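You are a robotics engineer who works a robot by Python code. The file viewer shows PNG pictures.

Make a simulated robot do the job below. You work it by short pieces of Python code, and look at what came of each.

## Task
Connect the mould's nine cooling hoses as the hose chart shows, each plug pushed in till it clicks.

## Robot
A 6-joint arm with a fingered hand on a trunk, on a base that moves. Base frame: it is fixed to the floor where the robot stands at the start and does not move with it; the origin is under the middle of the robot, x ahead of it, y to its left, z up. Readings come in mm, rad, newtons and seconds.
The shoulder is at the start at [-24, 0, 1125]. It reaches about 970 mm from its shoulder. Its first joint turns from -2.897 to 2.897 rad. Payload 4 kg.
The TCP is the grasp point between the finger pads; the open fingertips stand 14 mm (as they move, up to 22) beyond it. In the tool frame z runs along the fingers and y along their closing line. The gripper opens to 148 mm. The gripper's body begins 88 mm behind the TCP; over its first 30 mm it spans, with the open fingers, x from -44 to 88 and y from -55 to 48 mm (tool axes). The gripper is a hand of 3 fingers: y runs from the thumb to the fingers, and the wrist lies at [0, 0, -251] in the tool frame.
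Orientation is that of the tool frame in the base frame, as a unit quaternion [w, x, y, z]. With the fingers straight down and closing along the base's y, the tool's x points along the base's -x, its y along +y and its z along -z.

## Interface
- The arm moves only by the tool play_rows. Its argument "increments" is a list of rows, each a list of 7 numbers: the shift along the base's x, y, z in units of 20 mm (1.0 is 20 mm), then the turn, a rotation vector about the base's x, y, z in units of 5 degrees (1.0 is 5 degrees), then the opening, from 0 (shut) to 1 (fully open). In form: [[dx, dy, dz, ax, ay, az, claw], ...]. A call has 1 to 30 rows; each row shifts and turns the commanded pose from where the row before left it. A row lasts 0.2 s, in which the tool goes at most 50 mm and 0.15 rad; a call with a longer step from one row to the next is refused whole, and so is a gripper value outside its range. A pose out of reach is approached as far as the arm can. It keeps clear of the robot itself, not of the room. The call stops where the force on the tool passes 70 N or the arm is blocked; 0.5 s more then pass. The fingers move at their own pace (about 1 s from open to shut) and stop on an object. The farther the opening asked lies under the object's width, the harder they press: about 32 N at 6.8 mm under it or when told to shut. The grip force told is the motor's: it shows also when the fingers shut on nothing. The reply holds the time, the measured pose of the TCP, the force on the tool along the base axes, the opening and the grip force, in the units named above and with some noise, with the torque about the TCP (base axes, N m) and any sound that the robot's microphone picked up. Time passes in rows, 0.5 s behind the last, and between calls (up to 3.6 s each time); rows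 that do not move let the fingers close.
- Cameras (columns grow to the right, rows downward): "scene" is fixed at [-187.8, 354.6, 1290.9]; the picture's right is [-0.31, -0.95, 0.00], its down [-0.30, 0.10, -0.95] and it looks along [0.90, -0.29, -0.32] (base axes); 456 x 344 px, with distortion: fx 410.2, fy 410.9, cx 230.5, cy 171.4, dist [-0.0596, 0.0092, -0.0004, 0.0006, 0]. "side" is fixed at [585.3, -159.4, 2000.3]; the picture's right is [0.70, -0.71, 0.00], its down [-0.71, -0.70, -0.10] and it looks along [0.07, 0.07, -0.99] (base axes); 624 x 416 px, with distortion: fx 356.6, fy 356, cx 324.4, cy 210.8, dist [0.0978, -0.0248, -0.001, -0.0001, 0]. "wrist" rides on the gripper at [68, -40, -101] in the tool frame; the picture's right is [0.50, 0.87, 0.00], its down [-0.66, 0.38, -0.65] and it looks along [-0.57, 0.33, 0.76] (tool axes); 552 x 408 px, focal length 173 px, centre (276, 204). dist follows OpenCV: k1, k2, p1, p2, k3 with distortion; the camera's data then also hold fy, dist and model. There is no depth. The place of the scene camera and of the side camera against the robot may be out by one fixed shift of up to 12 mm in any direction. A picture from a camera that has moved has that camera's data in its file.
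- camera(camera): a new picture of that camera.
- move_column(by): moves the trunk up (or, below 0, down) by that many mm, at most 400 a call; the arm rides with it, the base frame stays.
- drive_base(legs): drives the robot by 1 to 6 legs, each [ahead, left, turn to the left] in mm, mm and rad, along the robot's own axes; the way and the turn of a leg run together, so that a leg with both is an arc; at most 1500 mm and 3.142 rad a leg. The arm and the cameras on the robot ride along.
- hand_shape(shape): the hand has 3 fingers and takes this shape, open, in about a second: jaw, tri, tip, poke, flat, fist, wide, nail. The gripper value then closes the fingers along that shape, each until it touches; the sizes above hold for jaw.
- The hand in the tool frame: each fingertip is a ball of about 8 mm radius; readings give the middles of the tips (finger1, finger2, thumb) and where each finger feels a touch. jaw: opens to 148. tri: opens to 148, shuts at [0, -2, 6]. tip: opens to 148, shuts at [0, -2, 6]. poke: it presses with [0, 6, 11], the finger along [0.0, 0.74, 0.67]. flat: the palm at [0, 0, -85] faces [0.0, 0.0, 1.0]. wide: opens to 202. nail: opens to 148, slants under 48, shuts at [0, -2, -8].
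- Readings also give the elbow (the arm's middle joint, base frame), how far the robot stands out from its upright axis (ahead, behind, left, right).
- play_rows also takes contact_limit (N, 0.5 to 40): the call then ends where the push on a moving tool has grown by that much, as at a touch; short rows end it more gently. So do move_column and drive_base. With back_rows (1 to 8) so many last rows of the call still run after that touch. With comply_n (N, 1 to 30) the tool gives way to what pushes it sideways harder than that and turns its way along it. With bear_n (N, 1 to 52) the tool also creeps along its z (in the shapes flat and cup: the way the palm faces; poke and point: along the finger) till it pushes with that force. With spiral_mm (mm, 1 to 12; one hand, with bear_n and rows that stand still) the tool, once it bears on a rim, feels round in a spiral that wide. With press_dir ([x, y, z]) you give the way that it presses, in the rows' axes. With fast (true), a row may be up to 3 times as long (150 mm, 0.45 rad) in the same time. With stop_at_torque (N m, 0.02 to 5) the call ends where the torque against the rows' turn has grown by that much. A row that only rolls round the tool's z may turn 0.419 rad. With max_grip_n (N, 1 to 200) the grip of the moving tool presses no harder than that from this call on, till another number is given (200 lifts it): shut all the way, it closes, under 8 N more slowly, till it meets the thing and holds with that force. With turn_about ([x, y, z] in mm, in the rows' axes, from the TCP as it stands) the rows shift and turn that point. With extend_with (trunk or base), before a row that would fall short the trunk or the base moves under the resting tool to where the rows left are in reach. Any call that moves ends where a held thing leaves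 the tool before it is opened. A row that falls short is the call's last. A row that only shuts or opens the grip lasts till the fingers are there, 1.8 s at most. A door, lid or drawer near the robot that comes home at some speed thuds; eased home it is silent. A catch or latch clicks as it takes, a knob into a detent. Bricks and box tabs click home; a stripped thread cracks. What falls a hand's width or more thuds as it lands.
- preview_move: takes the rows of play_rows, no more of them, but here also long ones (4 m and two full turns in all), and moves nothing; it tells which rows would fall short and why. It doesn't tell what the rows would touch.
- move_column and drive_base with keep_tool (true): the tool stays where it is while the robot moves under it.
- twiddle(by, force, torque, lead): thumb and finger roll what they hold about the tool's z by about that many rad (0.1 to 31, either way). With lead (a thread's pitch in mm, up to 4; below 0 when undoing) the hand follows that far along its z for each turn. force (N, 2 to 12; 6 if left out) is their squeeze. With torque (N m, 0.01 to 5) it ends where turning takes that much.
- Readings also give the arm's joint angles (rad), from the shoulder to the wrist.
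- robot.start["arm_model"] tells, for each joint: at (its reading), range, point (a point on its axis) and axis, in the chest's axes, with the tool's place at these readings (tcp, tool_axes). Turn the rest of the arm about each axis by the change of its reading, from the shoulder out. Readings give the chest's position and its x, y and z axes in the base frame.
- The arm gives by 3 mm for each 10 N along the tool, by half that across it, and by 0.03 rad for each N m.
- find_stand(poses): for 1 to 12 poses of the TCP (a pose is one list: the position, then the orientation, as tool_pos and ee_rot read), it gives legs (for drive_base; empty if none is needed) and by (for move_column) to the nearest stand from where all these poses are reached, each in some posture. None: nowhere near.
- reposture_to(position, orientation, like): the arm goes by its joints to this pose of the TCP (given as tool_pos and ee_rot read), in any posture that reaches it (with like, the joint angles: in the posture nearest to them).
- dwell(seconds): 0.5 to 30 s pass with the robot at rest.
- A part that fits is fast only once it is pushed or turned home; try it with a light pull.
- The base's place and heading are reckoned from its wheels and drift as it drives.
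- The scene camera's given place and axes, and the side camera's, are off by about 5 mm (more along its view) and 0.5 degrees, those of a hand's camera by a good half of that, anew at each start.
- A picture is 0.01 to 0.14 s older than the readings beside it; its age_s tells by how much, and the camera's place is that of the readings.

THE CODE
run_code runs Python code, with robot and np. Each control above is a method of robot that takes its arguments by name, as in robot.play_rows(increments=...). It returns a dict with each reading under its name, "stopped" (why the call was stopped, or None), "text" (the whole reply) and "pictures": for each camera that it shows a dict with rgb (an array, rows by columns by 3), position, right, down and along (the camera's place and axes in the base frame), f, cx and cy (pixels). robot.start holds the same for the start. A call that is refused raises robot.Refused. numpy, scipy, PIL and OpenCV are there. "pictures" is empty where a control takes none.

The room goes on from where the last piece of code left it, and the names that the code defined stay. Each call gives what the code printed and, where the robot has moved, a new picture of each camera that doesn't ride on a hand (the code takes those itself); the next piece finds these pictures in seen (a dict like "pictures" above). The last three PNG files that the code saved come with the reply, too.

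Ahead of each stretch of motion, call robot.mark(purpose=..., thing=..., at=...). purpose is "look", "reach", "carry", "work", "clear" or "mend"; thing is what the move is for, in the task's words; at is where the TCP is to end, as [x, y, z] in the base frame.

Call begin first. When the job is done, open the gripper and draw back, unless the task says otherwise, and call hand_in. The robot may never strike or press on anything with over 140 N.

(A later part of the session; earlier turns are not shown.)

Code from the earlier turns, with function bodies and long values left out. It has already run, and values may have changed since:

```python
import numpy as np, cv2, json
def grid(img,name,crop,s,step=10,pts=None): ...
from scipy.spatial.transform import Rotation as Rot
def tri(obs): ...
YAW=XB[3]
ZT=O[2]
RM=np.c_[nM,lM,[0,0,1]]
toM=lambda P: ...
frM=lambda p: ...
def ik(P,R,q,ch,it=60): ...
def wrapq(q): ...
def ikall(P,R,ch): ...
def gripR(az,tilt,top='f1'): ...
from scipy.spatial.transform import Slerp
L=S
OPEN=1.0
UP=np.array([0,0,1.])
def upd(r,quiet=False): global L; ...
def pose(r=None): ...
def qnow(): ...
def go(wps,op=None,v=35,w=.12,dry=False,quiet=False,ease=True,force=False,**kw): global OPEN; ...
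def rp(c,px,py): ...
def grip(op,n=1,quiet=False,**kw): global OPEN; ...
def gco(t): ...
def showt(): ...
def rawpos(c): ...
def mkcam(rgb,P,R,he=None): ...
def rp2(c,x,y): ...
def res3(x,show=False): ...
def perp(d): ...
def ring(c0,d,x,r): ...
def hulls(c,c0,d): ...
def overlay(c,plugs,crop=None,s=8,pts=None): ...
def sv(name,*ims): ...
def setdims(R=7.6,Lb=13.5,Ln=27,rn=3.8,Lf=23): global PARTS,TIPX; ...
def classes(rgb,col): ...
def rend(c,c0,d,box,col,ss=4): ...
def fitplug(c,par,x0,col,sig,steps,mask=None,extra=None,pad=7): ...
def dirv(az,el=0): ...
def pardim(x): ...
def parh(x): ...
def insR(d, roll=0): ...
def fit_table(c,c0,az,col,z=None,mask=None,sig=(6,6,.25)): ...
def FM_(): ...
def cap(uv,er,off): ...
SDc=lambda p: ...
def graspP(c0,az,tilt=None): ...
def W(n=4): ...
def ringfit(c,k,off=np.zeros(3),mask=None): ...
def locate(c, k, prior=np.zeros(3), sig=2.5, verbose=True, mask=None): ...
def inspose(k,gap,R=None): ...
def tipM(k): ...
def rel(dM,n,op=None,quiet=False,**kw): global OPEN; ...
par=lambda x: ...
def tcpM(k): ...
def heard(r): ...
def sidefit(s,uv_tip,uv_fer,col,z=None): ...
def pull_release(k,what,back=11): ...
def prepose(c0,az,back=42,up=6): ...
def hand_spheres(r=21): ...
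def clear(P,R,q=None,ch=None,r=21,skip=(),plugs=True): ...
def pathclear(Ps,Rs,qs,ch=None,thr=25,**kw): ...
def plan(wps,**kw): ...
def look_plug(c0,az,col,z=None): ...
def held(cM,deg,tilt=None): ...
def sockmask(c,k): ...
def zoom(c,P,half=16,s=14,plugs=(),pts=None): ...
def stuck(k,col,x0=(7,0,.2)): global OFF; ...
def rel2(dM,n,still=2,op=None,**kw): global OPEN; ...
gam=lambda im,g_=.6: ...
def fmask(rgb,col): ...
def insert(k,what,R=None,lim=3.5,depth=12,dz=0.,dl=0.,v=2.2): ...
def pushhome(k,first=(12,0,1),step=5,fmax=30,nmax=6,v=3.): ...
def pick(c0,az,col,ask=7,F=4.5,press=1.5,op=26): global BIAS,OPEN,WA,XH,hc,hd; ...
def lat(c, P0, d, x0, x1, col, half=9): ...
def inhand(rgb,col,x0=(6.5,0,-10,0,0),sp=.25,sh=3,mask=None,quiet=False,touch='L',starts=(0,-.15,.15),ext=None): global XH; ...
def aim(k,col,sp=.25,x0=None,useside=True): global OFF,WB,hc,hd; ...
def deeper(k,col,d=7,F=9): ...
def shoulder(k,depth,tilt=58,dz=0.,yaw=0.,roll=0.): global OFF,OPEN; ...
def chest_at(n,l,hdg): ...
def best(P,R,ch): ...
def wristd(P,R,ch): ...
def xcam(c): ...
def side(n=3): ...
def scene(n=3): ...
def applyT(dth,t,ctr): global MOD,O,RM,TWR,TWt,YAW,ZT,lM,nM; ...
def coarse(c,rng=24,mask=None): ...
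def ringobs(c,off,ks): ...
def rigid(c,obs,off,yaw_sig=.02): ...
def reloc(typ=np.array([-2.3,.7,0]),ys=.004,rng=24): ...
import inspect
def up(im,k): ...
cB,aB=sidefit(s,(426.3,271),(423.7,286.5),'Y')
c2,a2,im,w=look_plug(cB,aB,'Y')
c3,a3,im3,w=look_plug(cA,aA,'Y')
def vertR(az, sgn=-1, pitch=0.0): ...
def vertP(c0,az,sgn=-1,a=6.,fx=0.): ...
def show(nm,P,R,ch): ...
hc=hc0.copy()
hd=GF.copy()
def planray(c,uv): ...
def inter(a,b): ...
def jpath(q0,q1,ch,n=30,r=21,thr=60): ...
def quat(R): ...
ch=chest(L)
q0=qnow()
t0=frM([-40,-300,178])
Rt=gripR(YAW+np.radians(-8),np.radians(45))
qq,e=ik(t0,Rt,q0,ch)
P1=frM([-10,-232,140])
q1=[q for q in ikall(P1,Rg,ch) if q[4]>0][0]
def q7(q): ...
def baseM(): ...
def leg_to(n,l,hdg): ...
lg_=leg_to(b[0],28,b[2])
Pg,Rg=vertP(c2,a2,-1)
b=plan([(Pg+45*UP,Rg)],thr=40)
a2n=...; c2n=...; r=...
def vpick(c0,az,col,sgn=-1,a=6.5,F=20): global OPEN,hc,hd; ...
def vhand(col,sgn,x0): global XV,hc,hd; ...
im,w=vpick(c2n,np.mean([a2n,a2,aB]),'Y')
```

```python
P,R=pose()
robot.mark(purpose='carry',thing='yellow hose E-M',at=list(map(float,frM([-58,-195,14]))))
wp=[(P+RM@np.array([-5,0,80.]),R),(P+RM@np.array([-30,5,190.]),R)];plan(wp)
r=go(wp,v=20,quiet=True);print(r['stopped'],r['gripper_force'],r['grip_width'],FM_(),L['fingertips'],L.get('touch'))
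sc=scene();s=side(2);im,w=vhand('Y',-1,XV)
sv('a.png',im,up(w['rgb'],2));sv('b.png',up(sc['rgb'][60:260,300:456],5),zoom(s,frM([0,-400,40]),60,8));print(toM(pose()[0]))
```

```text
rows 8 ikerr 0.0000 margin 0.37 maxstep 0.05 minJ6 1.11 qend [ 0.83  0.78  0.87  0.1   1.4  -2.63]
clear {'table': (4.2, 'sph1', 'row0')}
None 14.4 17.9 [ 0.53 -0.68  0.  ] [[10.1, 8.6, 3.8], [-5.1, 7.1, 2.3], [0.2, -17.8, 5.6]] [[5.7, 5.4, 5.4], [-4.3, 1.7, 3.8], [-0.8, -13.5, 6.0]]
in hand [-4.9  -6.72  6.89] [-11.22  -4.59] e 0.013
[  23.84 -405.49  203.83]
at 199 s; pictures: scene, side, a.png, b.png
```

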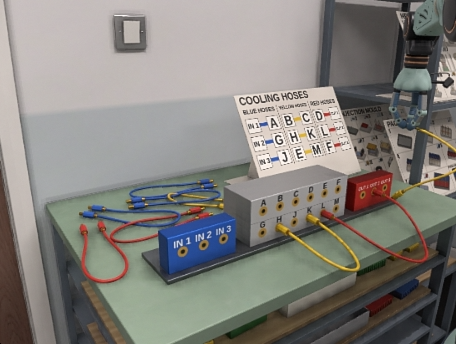

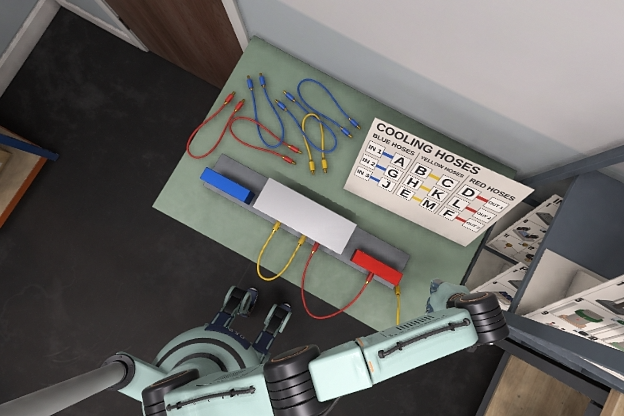

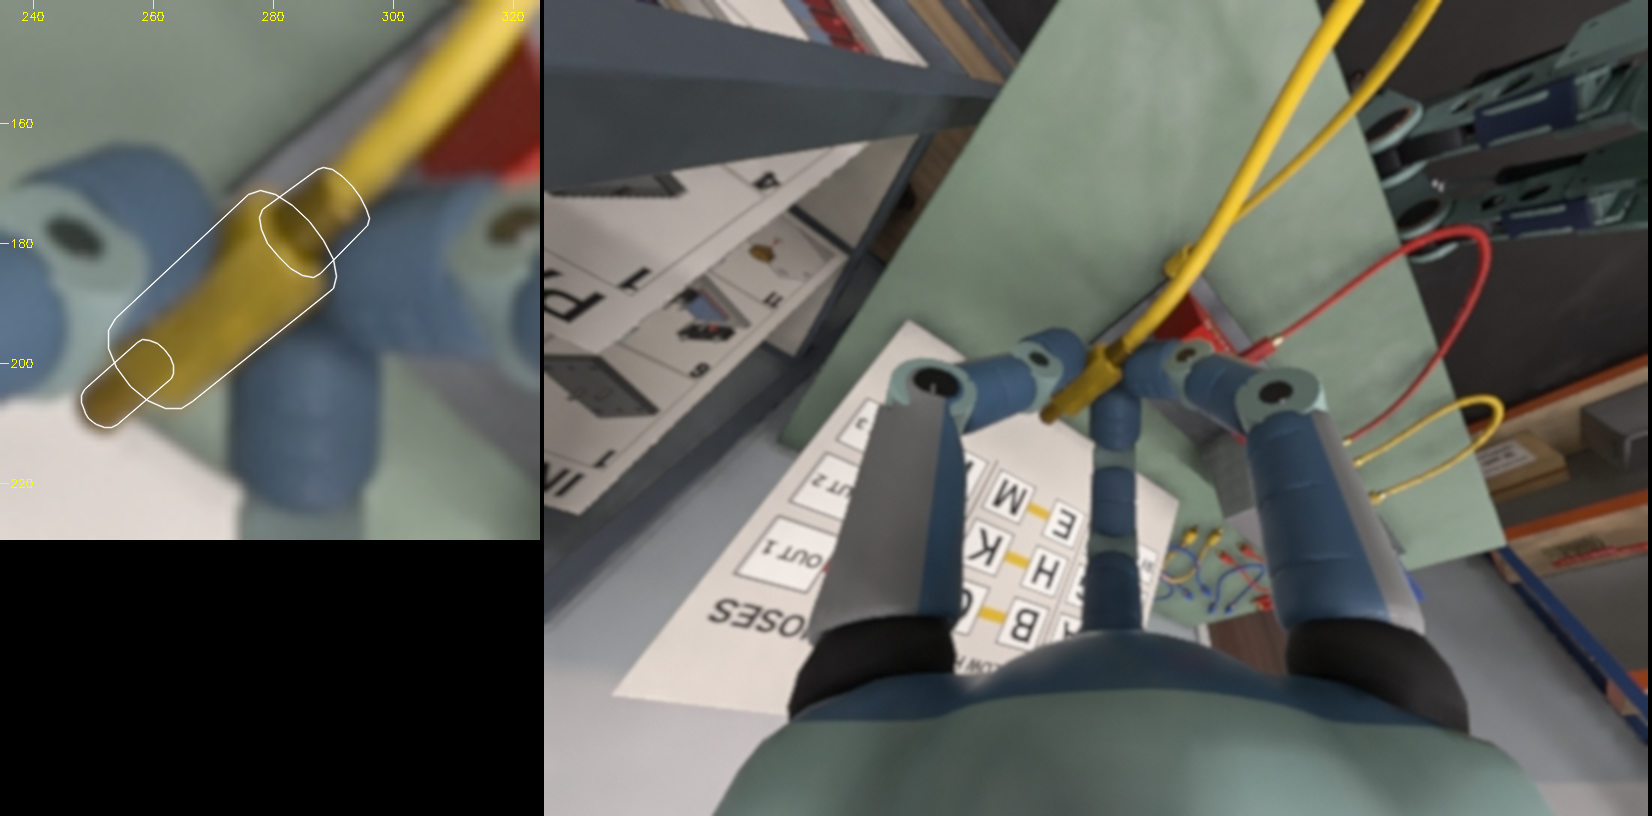

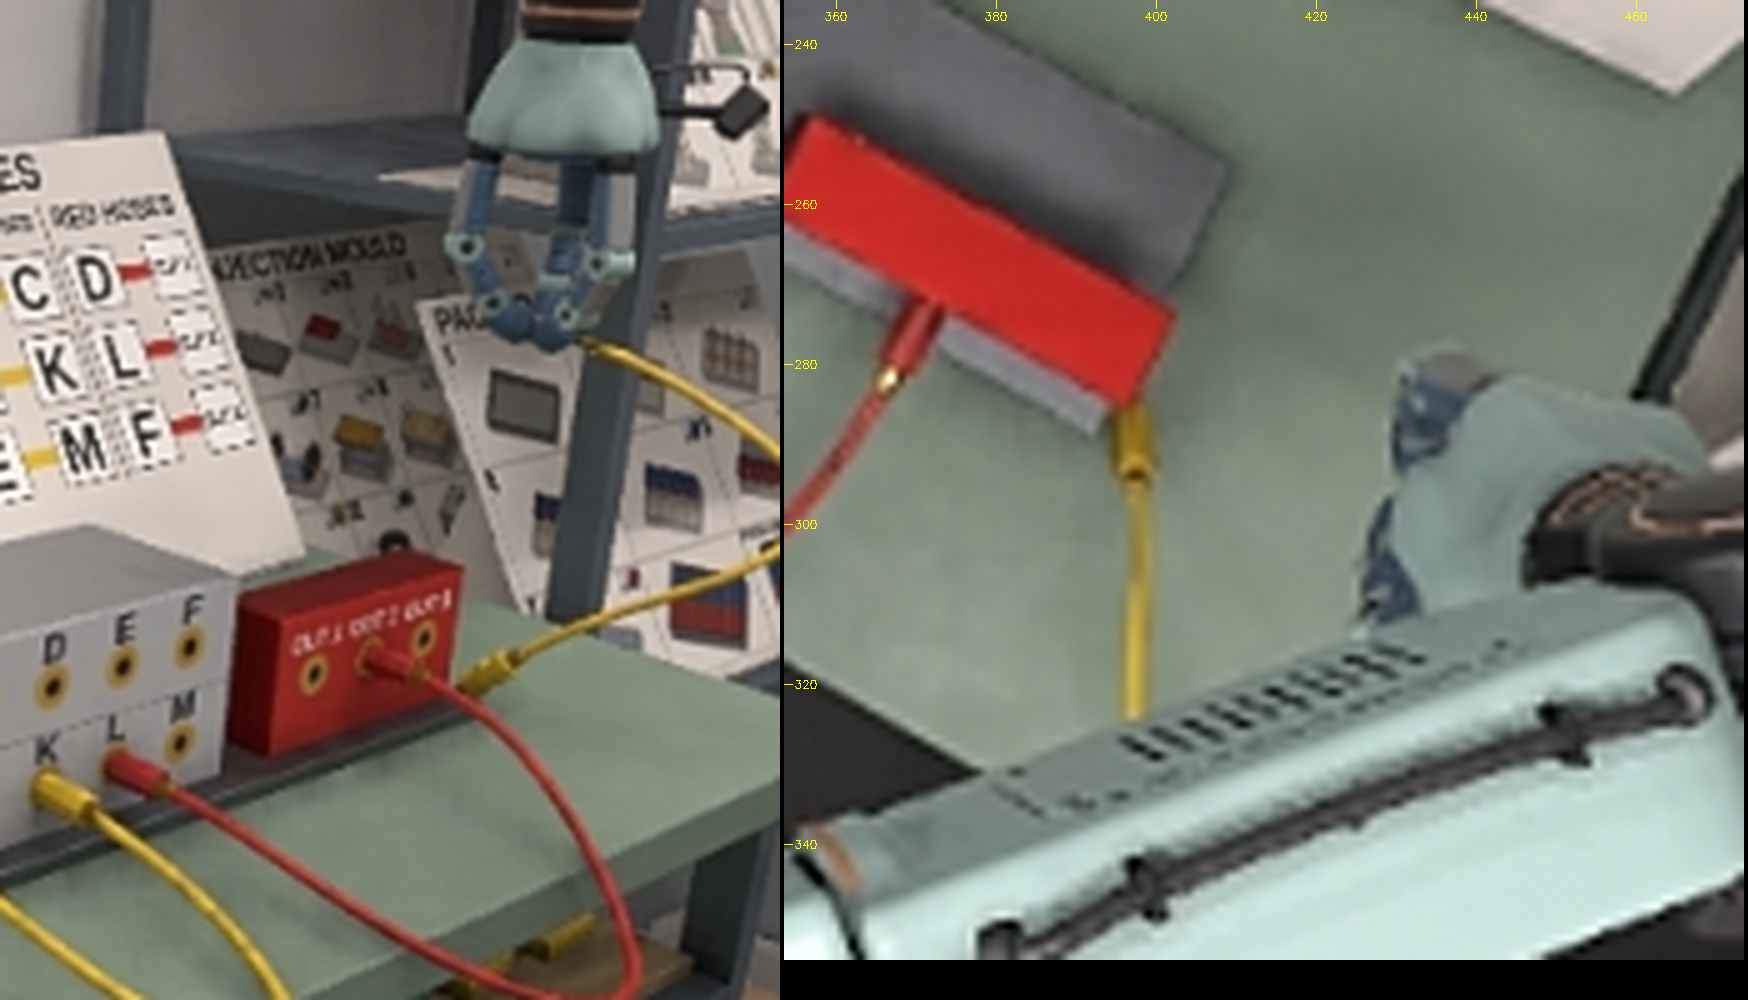

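```python
P,R=pose()
wp=[(frM([-5,-405,270]),R),(frM([-35,-395,335]),R)];plan(wp)
r=go(wp,v=18,quiet=True);print(r['stopped'],r['gripper_force'],r['grip_width'],FM_(),L['fingertips'],L.get('touch'))
sc=scene();s=side(2);im,w=vhand('Y',-1,XV)
sv('a.png',im,up(w['rgb'],2));sv('b.png',grid(sc['rgb'],(300,40,456,260),5) if False else up(sc['rgb'][40:260,300:456],4),zoom(s,frM([0,-400,40]),60,8));print(toM(pose()[0]));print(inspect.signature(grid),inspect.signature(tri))
```

```text
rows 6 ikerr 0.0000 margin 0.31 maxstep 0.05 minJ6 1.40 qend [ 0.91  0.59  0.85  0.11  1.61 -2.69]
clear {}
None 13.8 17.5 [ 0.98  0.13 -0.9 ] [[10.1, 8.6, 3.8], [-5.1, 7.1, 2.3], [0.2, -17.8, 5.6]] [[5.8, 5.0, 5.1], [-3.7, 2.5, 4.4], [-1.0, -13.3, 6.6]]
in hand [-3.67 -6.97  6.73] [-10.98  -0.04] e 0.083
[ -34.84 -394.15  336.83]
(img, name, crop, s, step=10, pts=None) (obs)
at 202 s; pictures: scene, side, a.png, b.png
```

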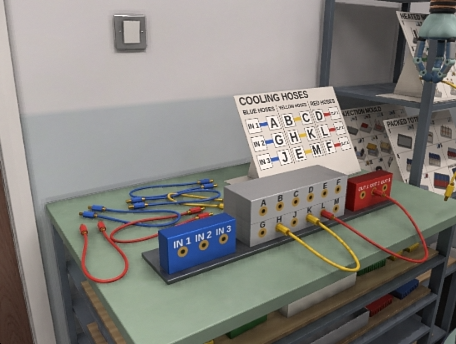

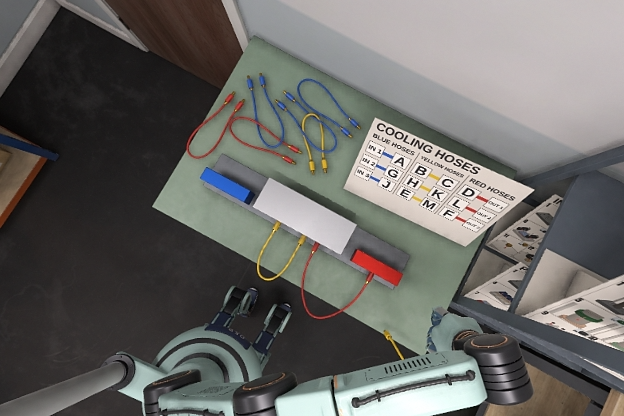

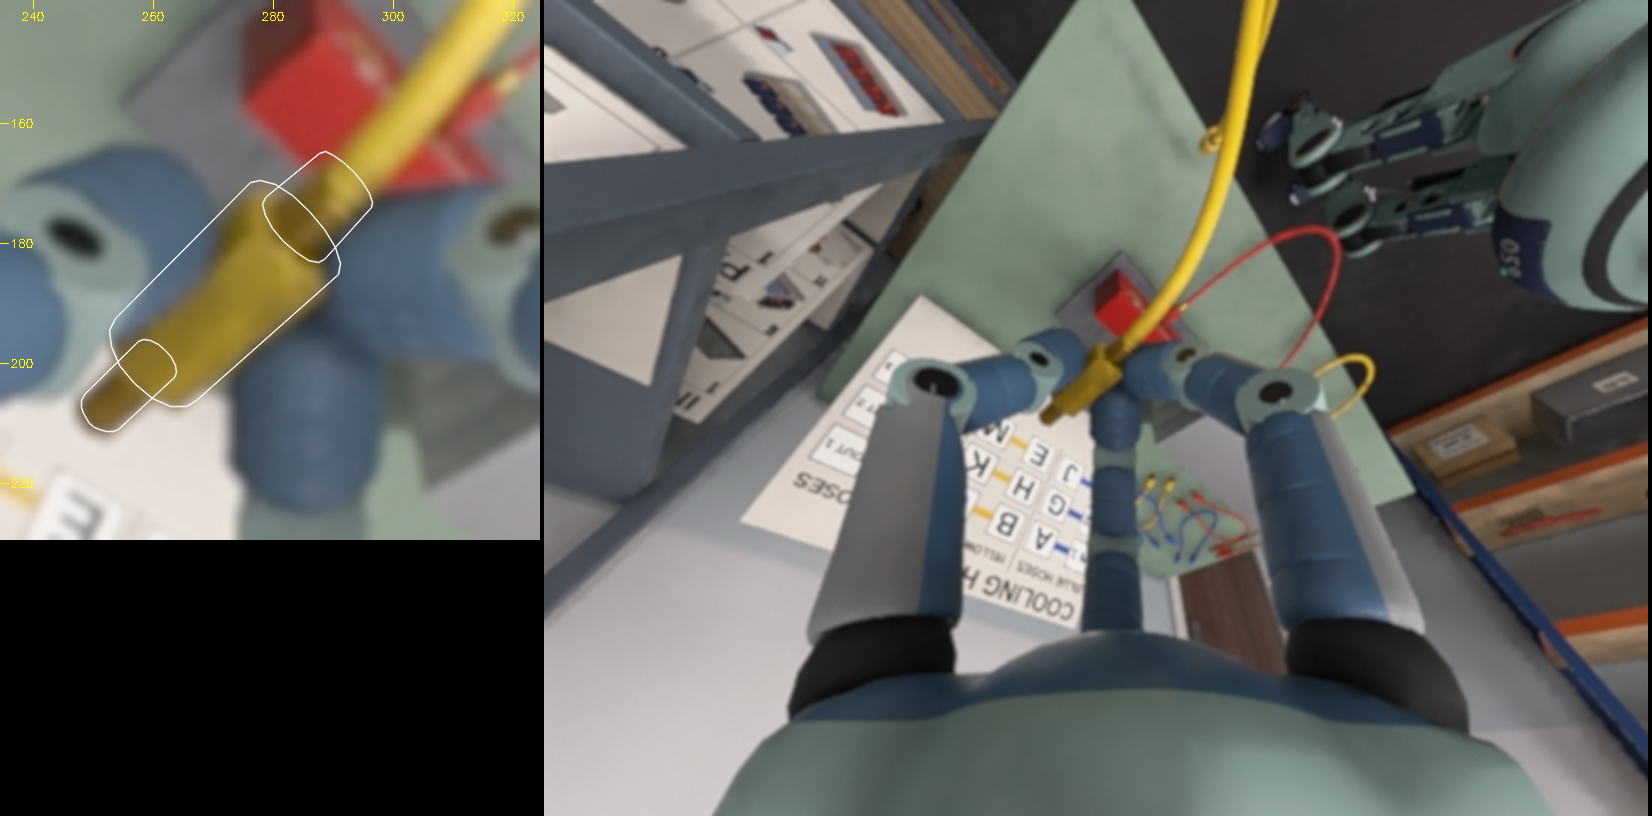

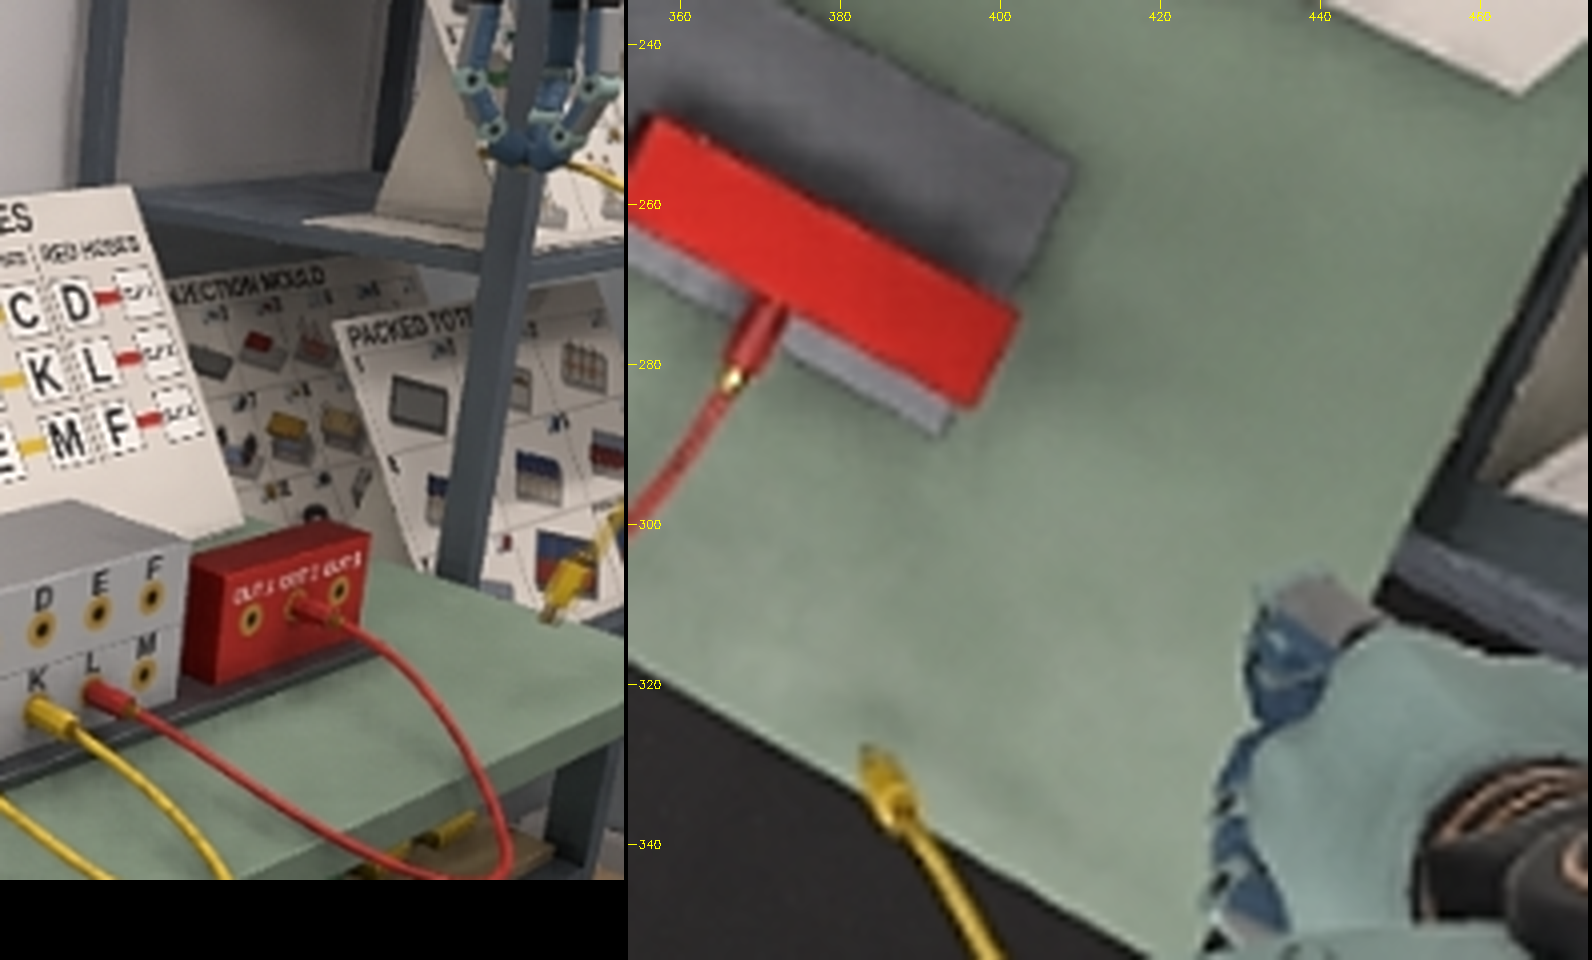

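```python
o=tri([(sc,(436.6,194.6)),(s,(383.5,327.5))]);print(o)
tip2=o[0] if isinstance(o,tuple) else o
o=tri([(sc,(446.5,179)),(s,(387.8,336))]);fer2=o[0] if isinstance(o,tuple) else o
P,R=pose();print('tip',toM(tip2),'rel',(tip2-P-R@hc)@RM,'fer',toM(fer2),'held dir',np.degrees(np.arctan2(*(((R@hd)@RM)[1::-1]))))
sc2=scene();s2=side(2);print(np.abs(sc2['rgb'].astype(float)-sc['rgb'])[170:200,430:456].mean())
```

```text
(array([ 546.25, -434.44,  915.88]), [array([ 2. , -0.1]), array([-0.2, -1.7])])
tip [-121.15 -356.07   55.21] rel [ -91.9    43.69 -274.94] fer [-131.85 -367.43   97.64] held dir 5.967223871994062
16.526068376068377
at 204 s; pictures: none, as the robot has not moved
```

```python
ims=[]
for i in range(4):
    sc=robot.camera(camera='scene');sc=sc['pictures']['scene'];s_=robot.camera(camera='side');print(s_.get('time'),end=' ');s_=s_['pictures']['side']
    ims.append(np.vstack([up(sc['rgb'][150:215,396:456],6),up(s_['rgb'][295:360,360:420],6)]))
sv('a.png',*ims)
```

```text
None None None None
at 204 s; pictures: a.png
```

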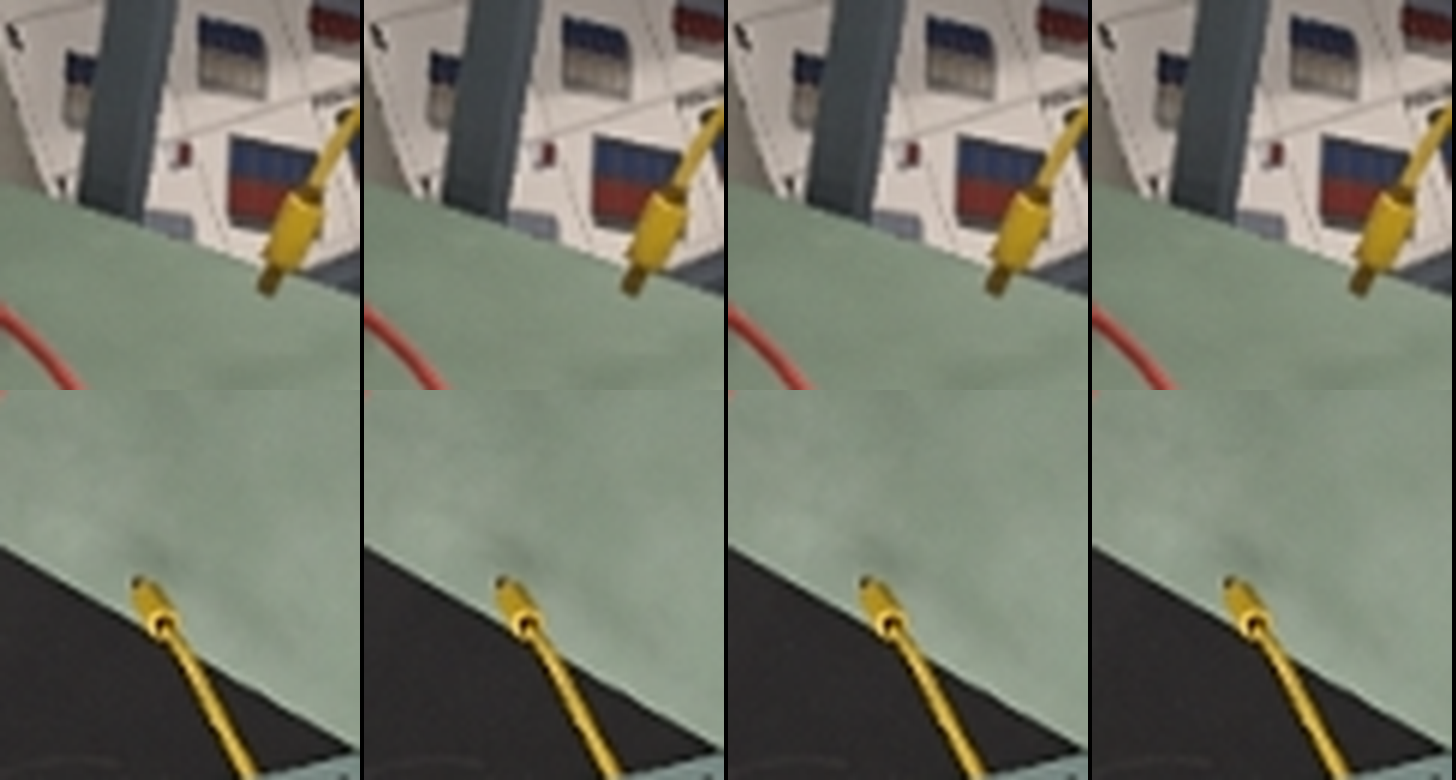

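```python
hc,hd=np.array([-4.3,-7,6.5]),np.array([-np.cos(.19),-np.sin(.19),0])
def vheld(cM,deg):
    d=np.array([hd[0],hd[1]]);R0_=vertR(0,-1);v=R0_@hd;R=vertR(YAW+np.radians(deg)-np.arctan2(v[1],v[0]),-1);return frM(cM)-R@hc,R
wp=[vheld([-15,-350,358],4),vheld([20,-260,358],0),vheld([42,-192,330],-2),vheld([42,-190,300],-2)];plan(wp,v=16)
r=go(wp,v=16,quiet=True);print(r['stopped'],r['gripper_force'],r['grip_width'],FM_(),L['fingertips'])
def views(c=(-60,-170,40),h1=60,h2=60):
    sc=scene();s=side(2);w=W(2)
    sv('a.png',zoom(sc,frM(c),h1,7),zoom(s,frM(c),h2,7));sv('b.png',up(w['rgb'],2));return sc,s,w
sc,s,w=views()
```

```text
rows 19 ikerr 0.0002 margin 0.32 maxstep 0.05 minJ6 1.40 qend [ 0.51  0.36  1.27  0.07  1.4  -2.17]
clear {}
None 13.9 17.5 [-0.33 -0.42 -0.1 ] [[10.1, 8.6, 3.8], [-5.1, 7.1, 2.3], [0.2, -17.8, 5.6]]
at 209 s; pictures: scene, side, a.png, b.png
```

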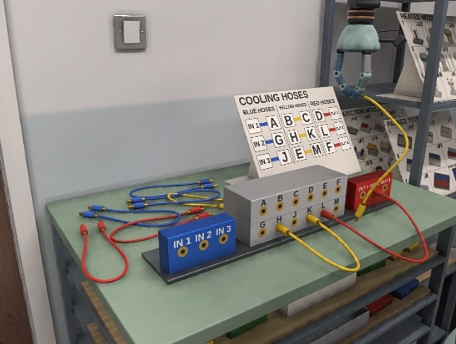

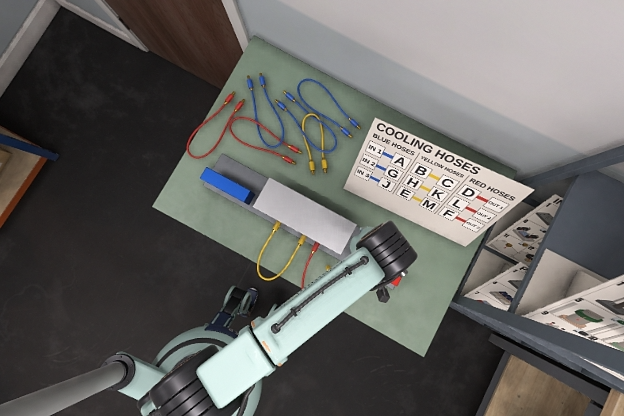

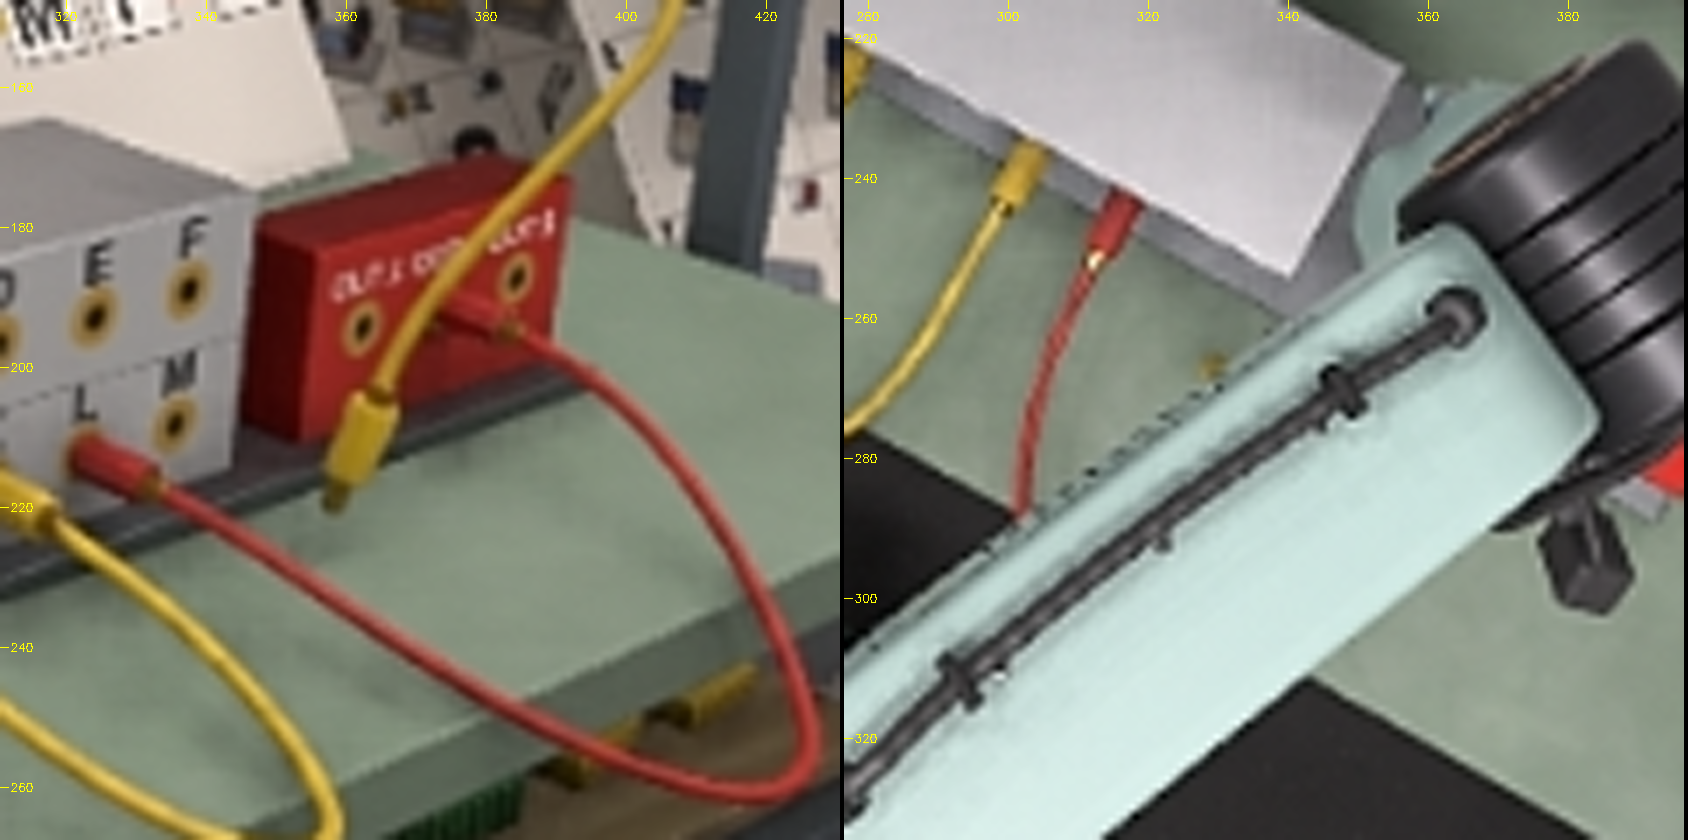

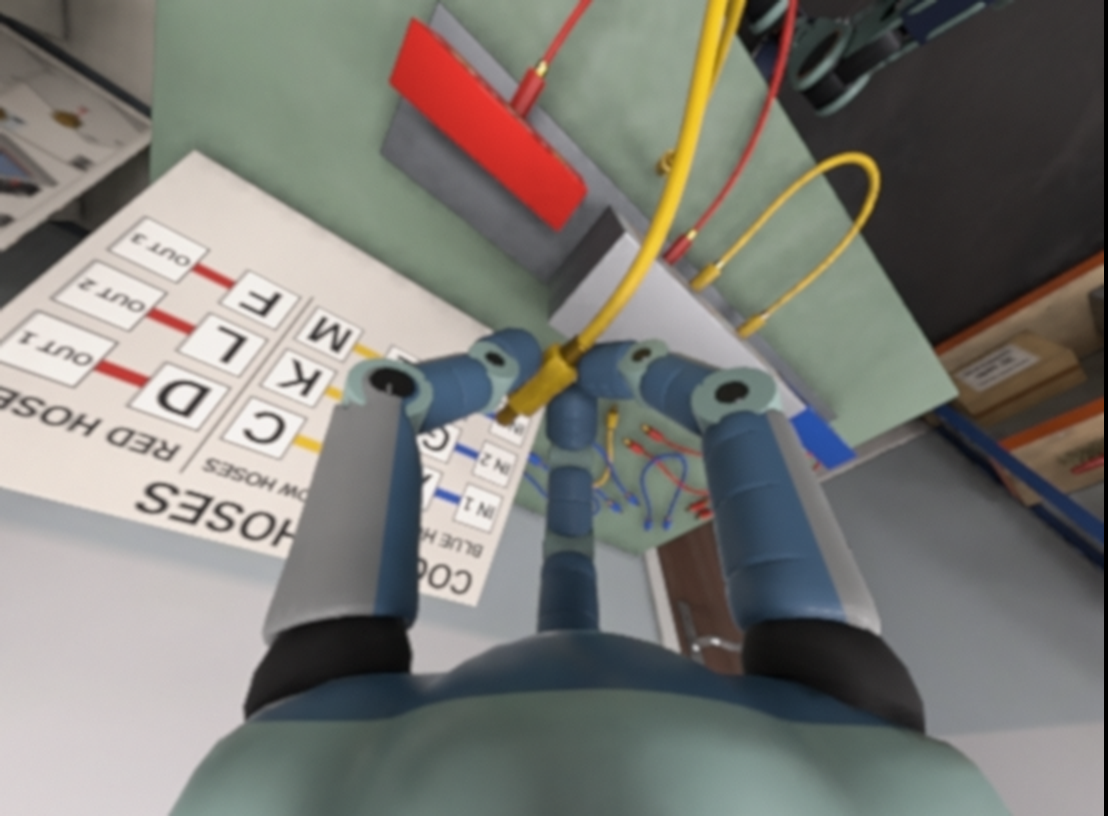

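```python
print(toM(tri([(sc,(358.2,220.5)),(s,(329.5,266))])[0]))
wp=[vheld([46,-194,276],-2),vheld([18,-192,220],-2),vheld([-20,-190,150],-2),vheld([-48,-188,90],-2)];plan(wp,v=16)
r=go(wp,v=16,quiet=True);print(r['stopped'],r['gripper_force'],r['grip_width'],FM_())
sc,s,w=views()
```

```text
[ -48.72 -137.97   13.48]
rows 17 ikerr 0.0002 margin 0.61 maxstep 0.06 minJ6 0.74 qend [ 0.56  0.37  1.92  0.1   0.74 -2.28]
clear {'mould': (12.9, 'sph14', 'row16')}
None 13.9 17.3 [ 0.16  0.89 -1.2 ]
at 213 s; pictures: scene, side, a.png, b.png
```

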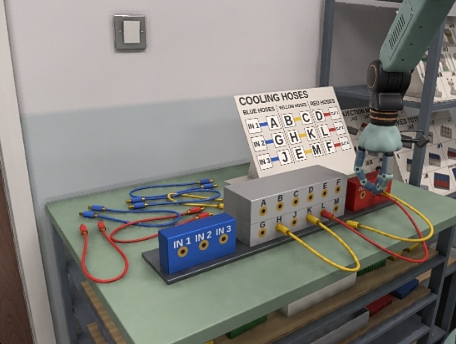

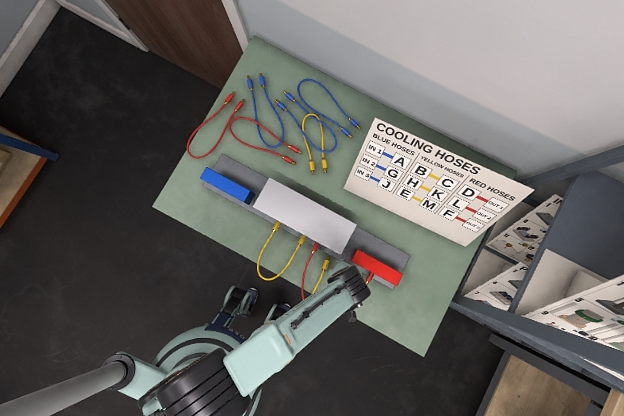

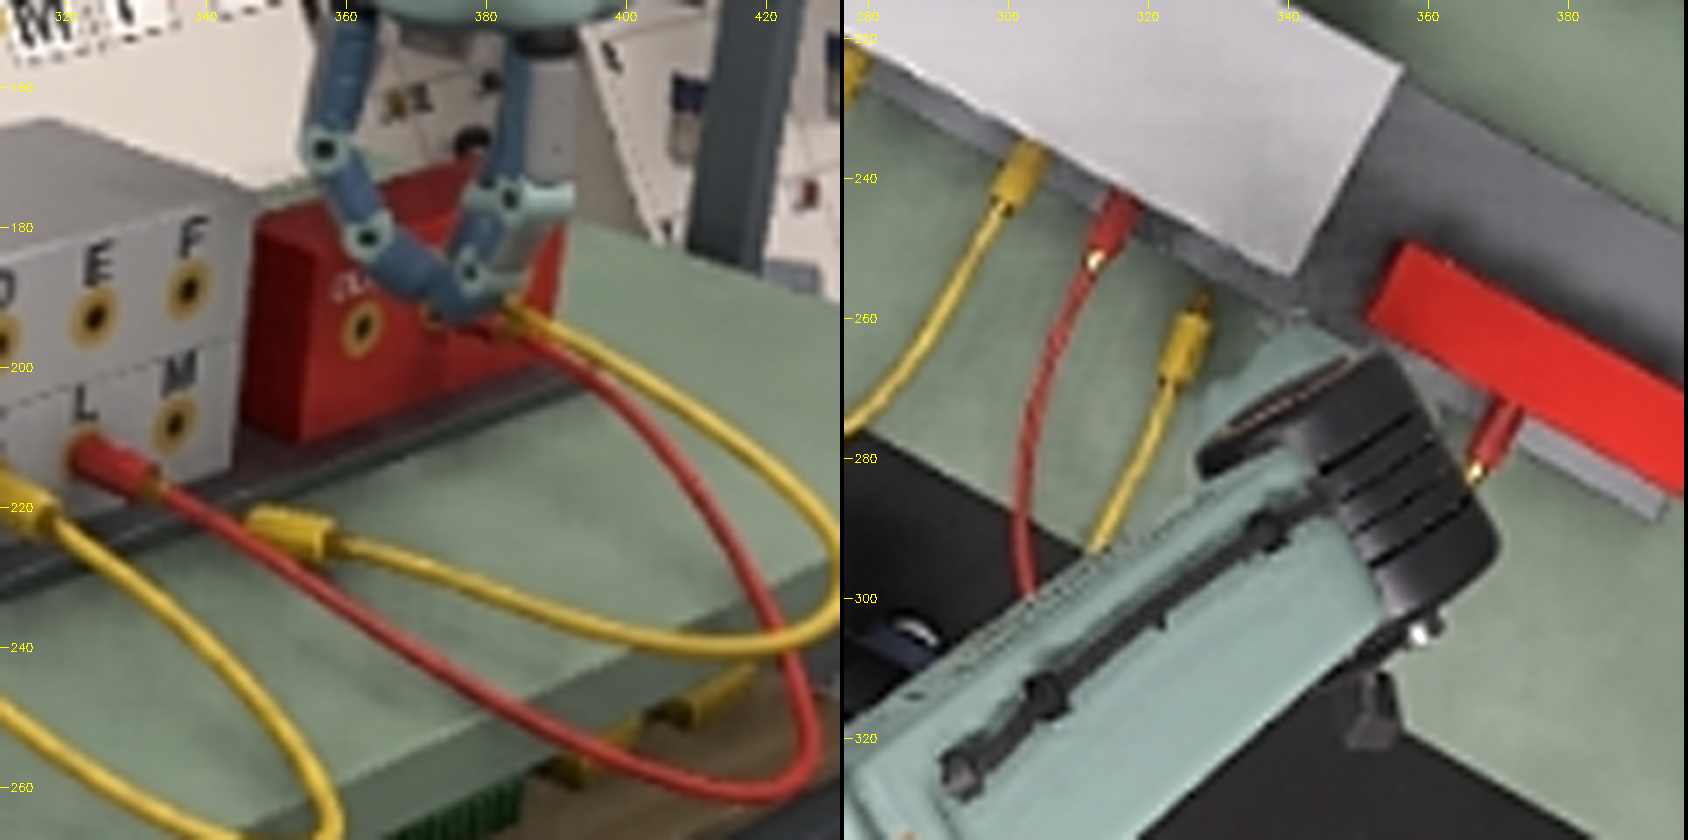

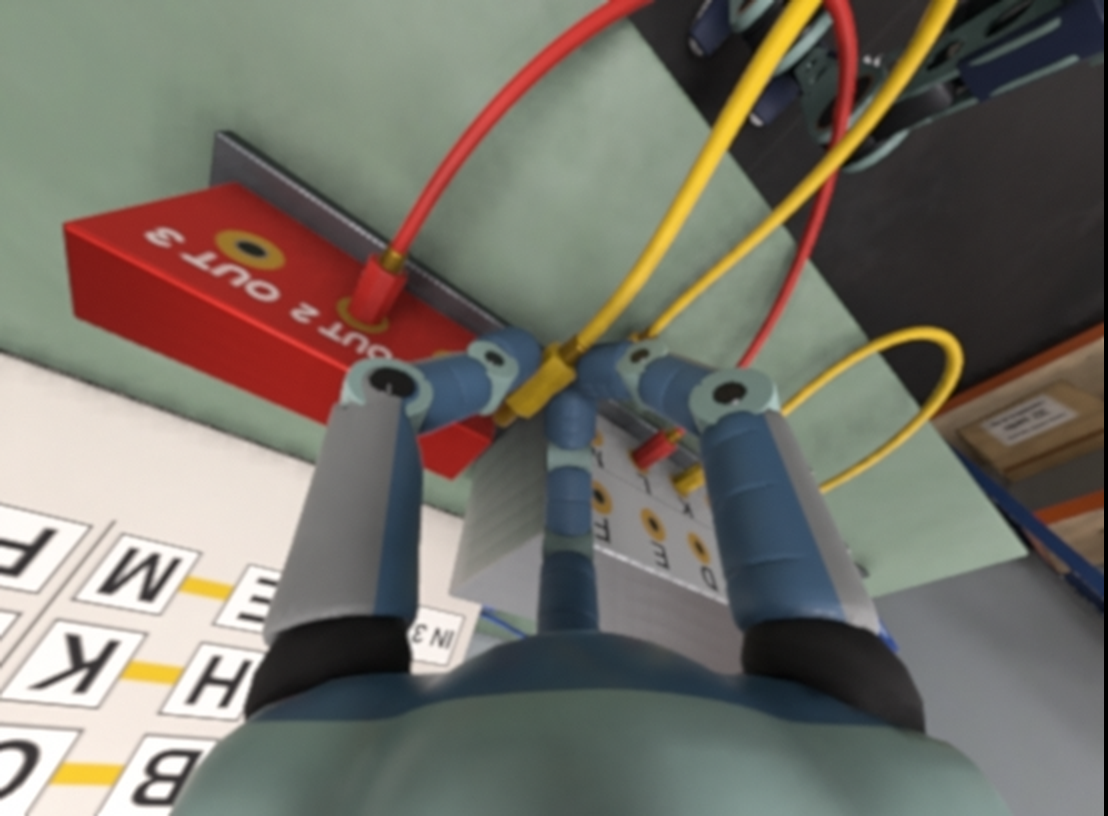

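```python
wp=[vheld([-60,-184,50],-3),vheld([-62,-182,18],-3)];b=plan(wp,v=14,r=24)
def vdown(wp,what,op=31):
    r=go(wp,v=14,quiet=True)
    P,R=pose();r=go([(P-16*UP,R)],v=4,ease=False,contact_limit=4,quiet=True);print('plug at',toM(pose()[0]+R@hc),FM_())
    robot.mark(purpose='clear',thing=what,at=list(map(float,pose()[0]+70*UP)))
    grip(op/148,1,quiet=True);P,R=pose()
    r=go([(P+RM@np.array([-6,0,75]),R)],v=22,quiet=True);return r
if min(v[0] for k,v in b.items() if k!='table')>1:
    r=vdown(wp,'yellow hose E-M')
sc,s,w=views()
```

```text
rows 7 ikerr 0.0002 margin 0.57 maxstep 0.04 minJ6 0.55 qend [ 0.55  0.49  2.    0.13  0.55 -2.29]
clear {'mould': (11.3, 'sph15', 'row1'), 'plate': (21.8, 'sph13', 'row7'), 'table': (14.5, 'sph1', 'row7'), 'plugOUT2': (24.6, 'sph26', 'row7')}
STOPPED stopped in row 5: the force on the tool changed by as much as was asked; the commanded pose now lies on the row's line, as far along as the tool got
plug at [ -62.53 -182.56    8.73] [ 0.19 -0.06  0.9 ]
at 219 s; pictures: scene, side, a.png, b.png
```

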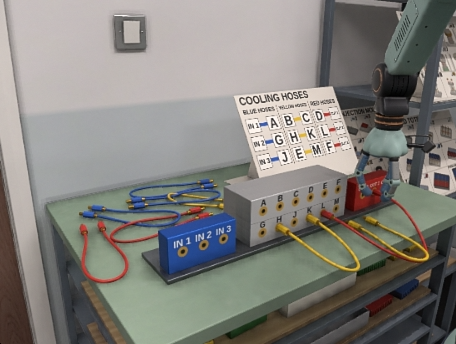

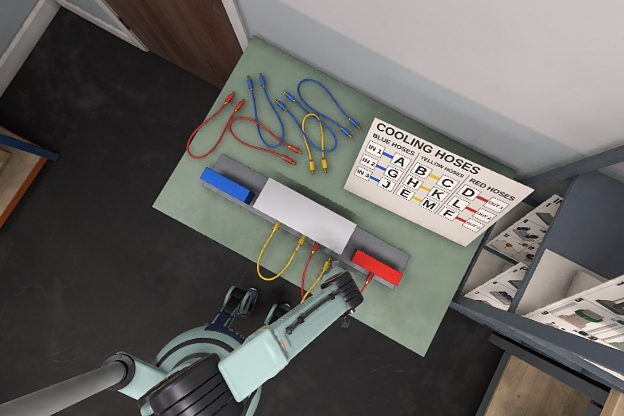

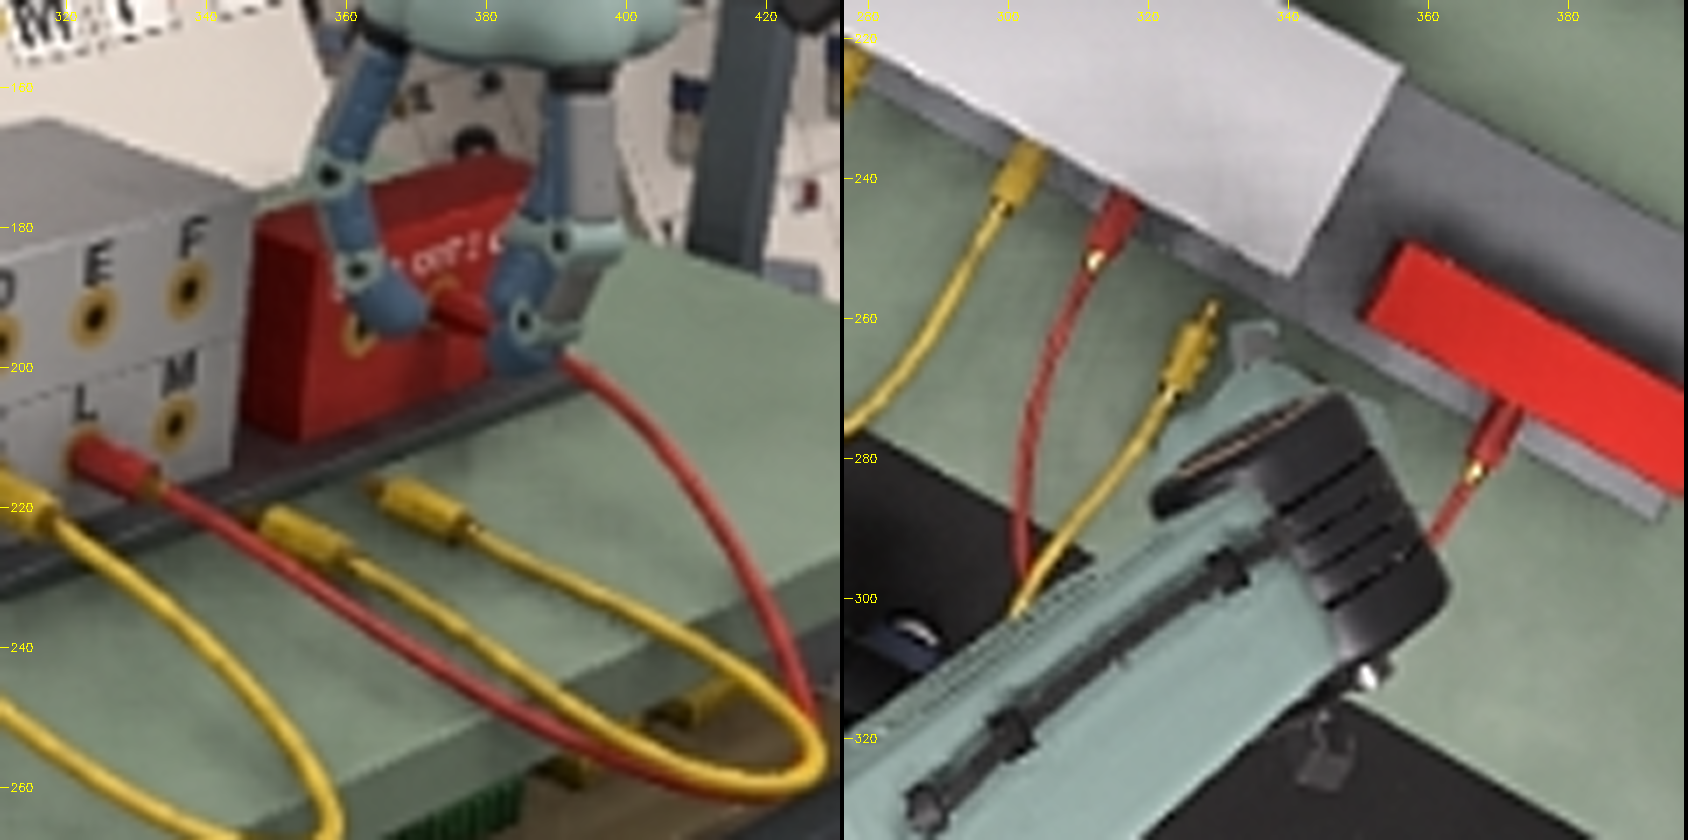

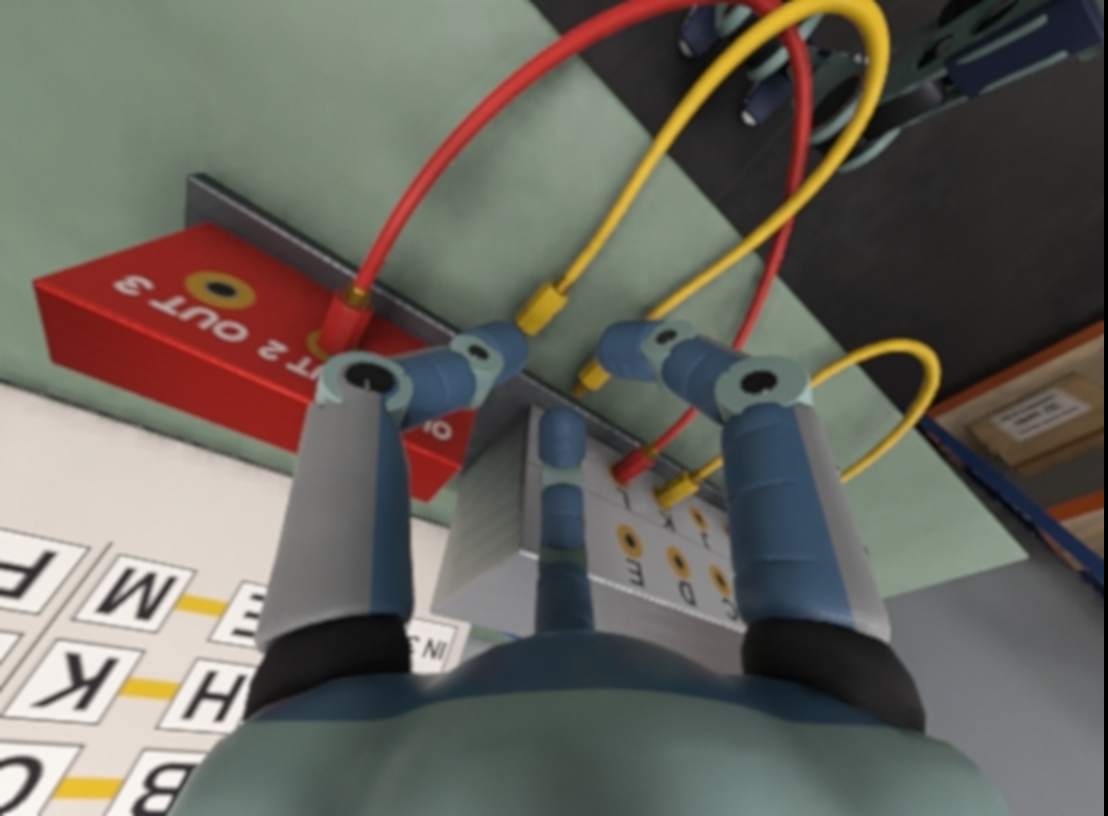

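```python
s=side(6);cA,aA=sidefit(s,(330,257.3),(323,270.8),'Y')
robot.mark(purpose='reach',thing='yellow hose E-M, plug for M',at=list(map(float,graspP(cA,aA)[0])))
b=baseM();r=upd(robot.drive_base(legs=[leg_to(-452,195,b[2])],keep_tool=True),True);print(r['stopped'],baseM(),toM(pose()[0]),qnow())
Pp,Rp=prepose(cA,aA);P,R=pose()
Rm=Slerp([0,1],Rot.from_matrix([R,Rp]))(.8).as_matrix()
wp=[(frM([-95,-135,85]),Rm),(Pp,Rp)];b=plan(wp,w=.14)
```

```text
side fit M [ -50.05 -125.82    7.6 ] dir 1.7 err 0.10
None [-449.29  195.1     4.56] [ -70.81 -175.7    89.93] [ 0.84  0.57  1.62  0.13  0.86 -2.54]
rows 22 ikerr 0.0000 margin 0.33 maxstep 0.14 minJ6 0.86 qend [ 1.1   0.6   2.24  1.88  0.88 -1.74]
clear {'mould': (24.8, 'sph15', 'row0')}
at 223 s; pictures: scene, side
```

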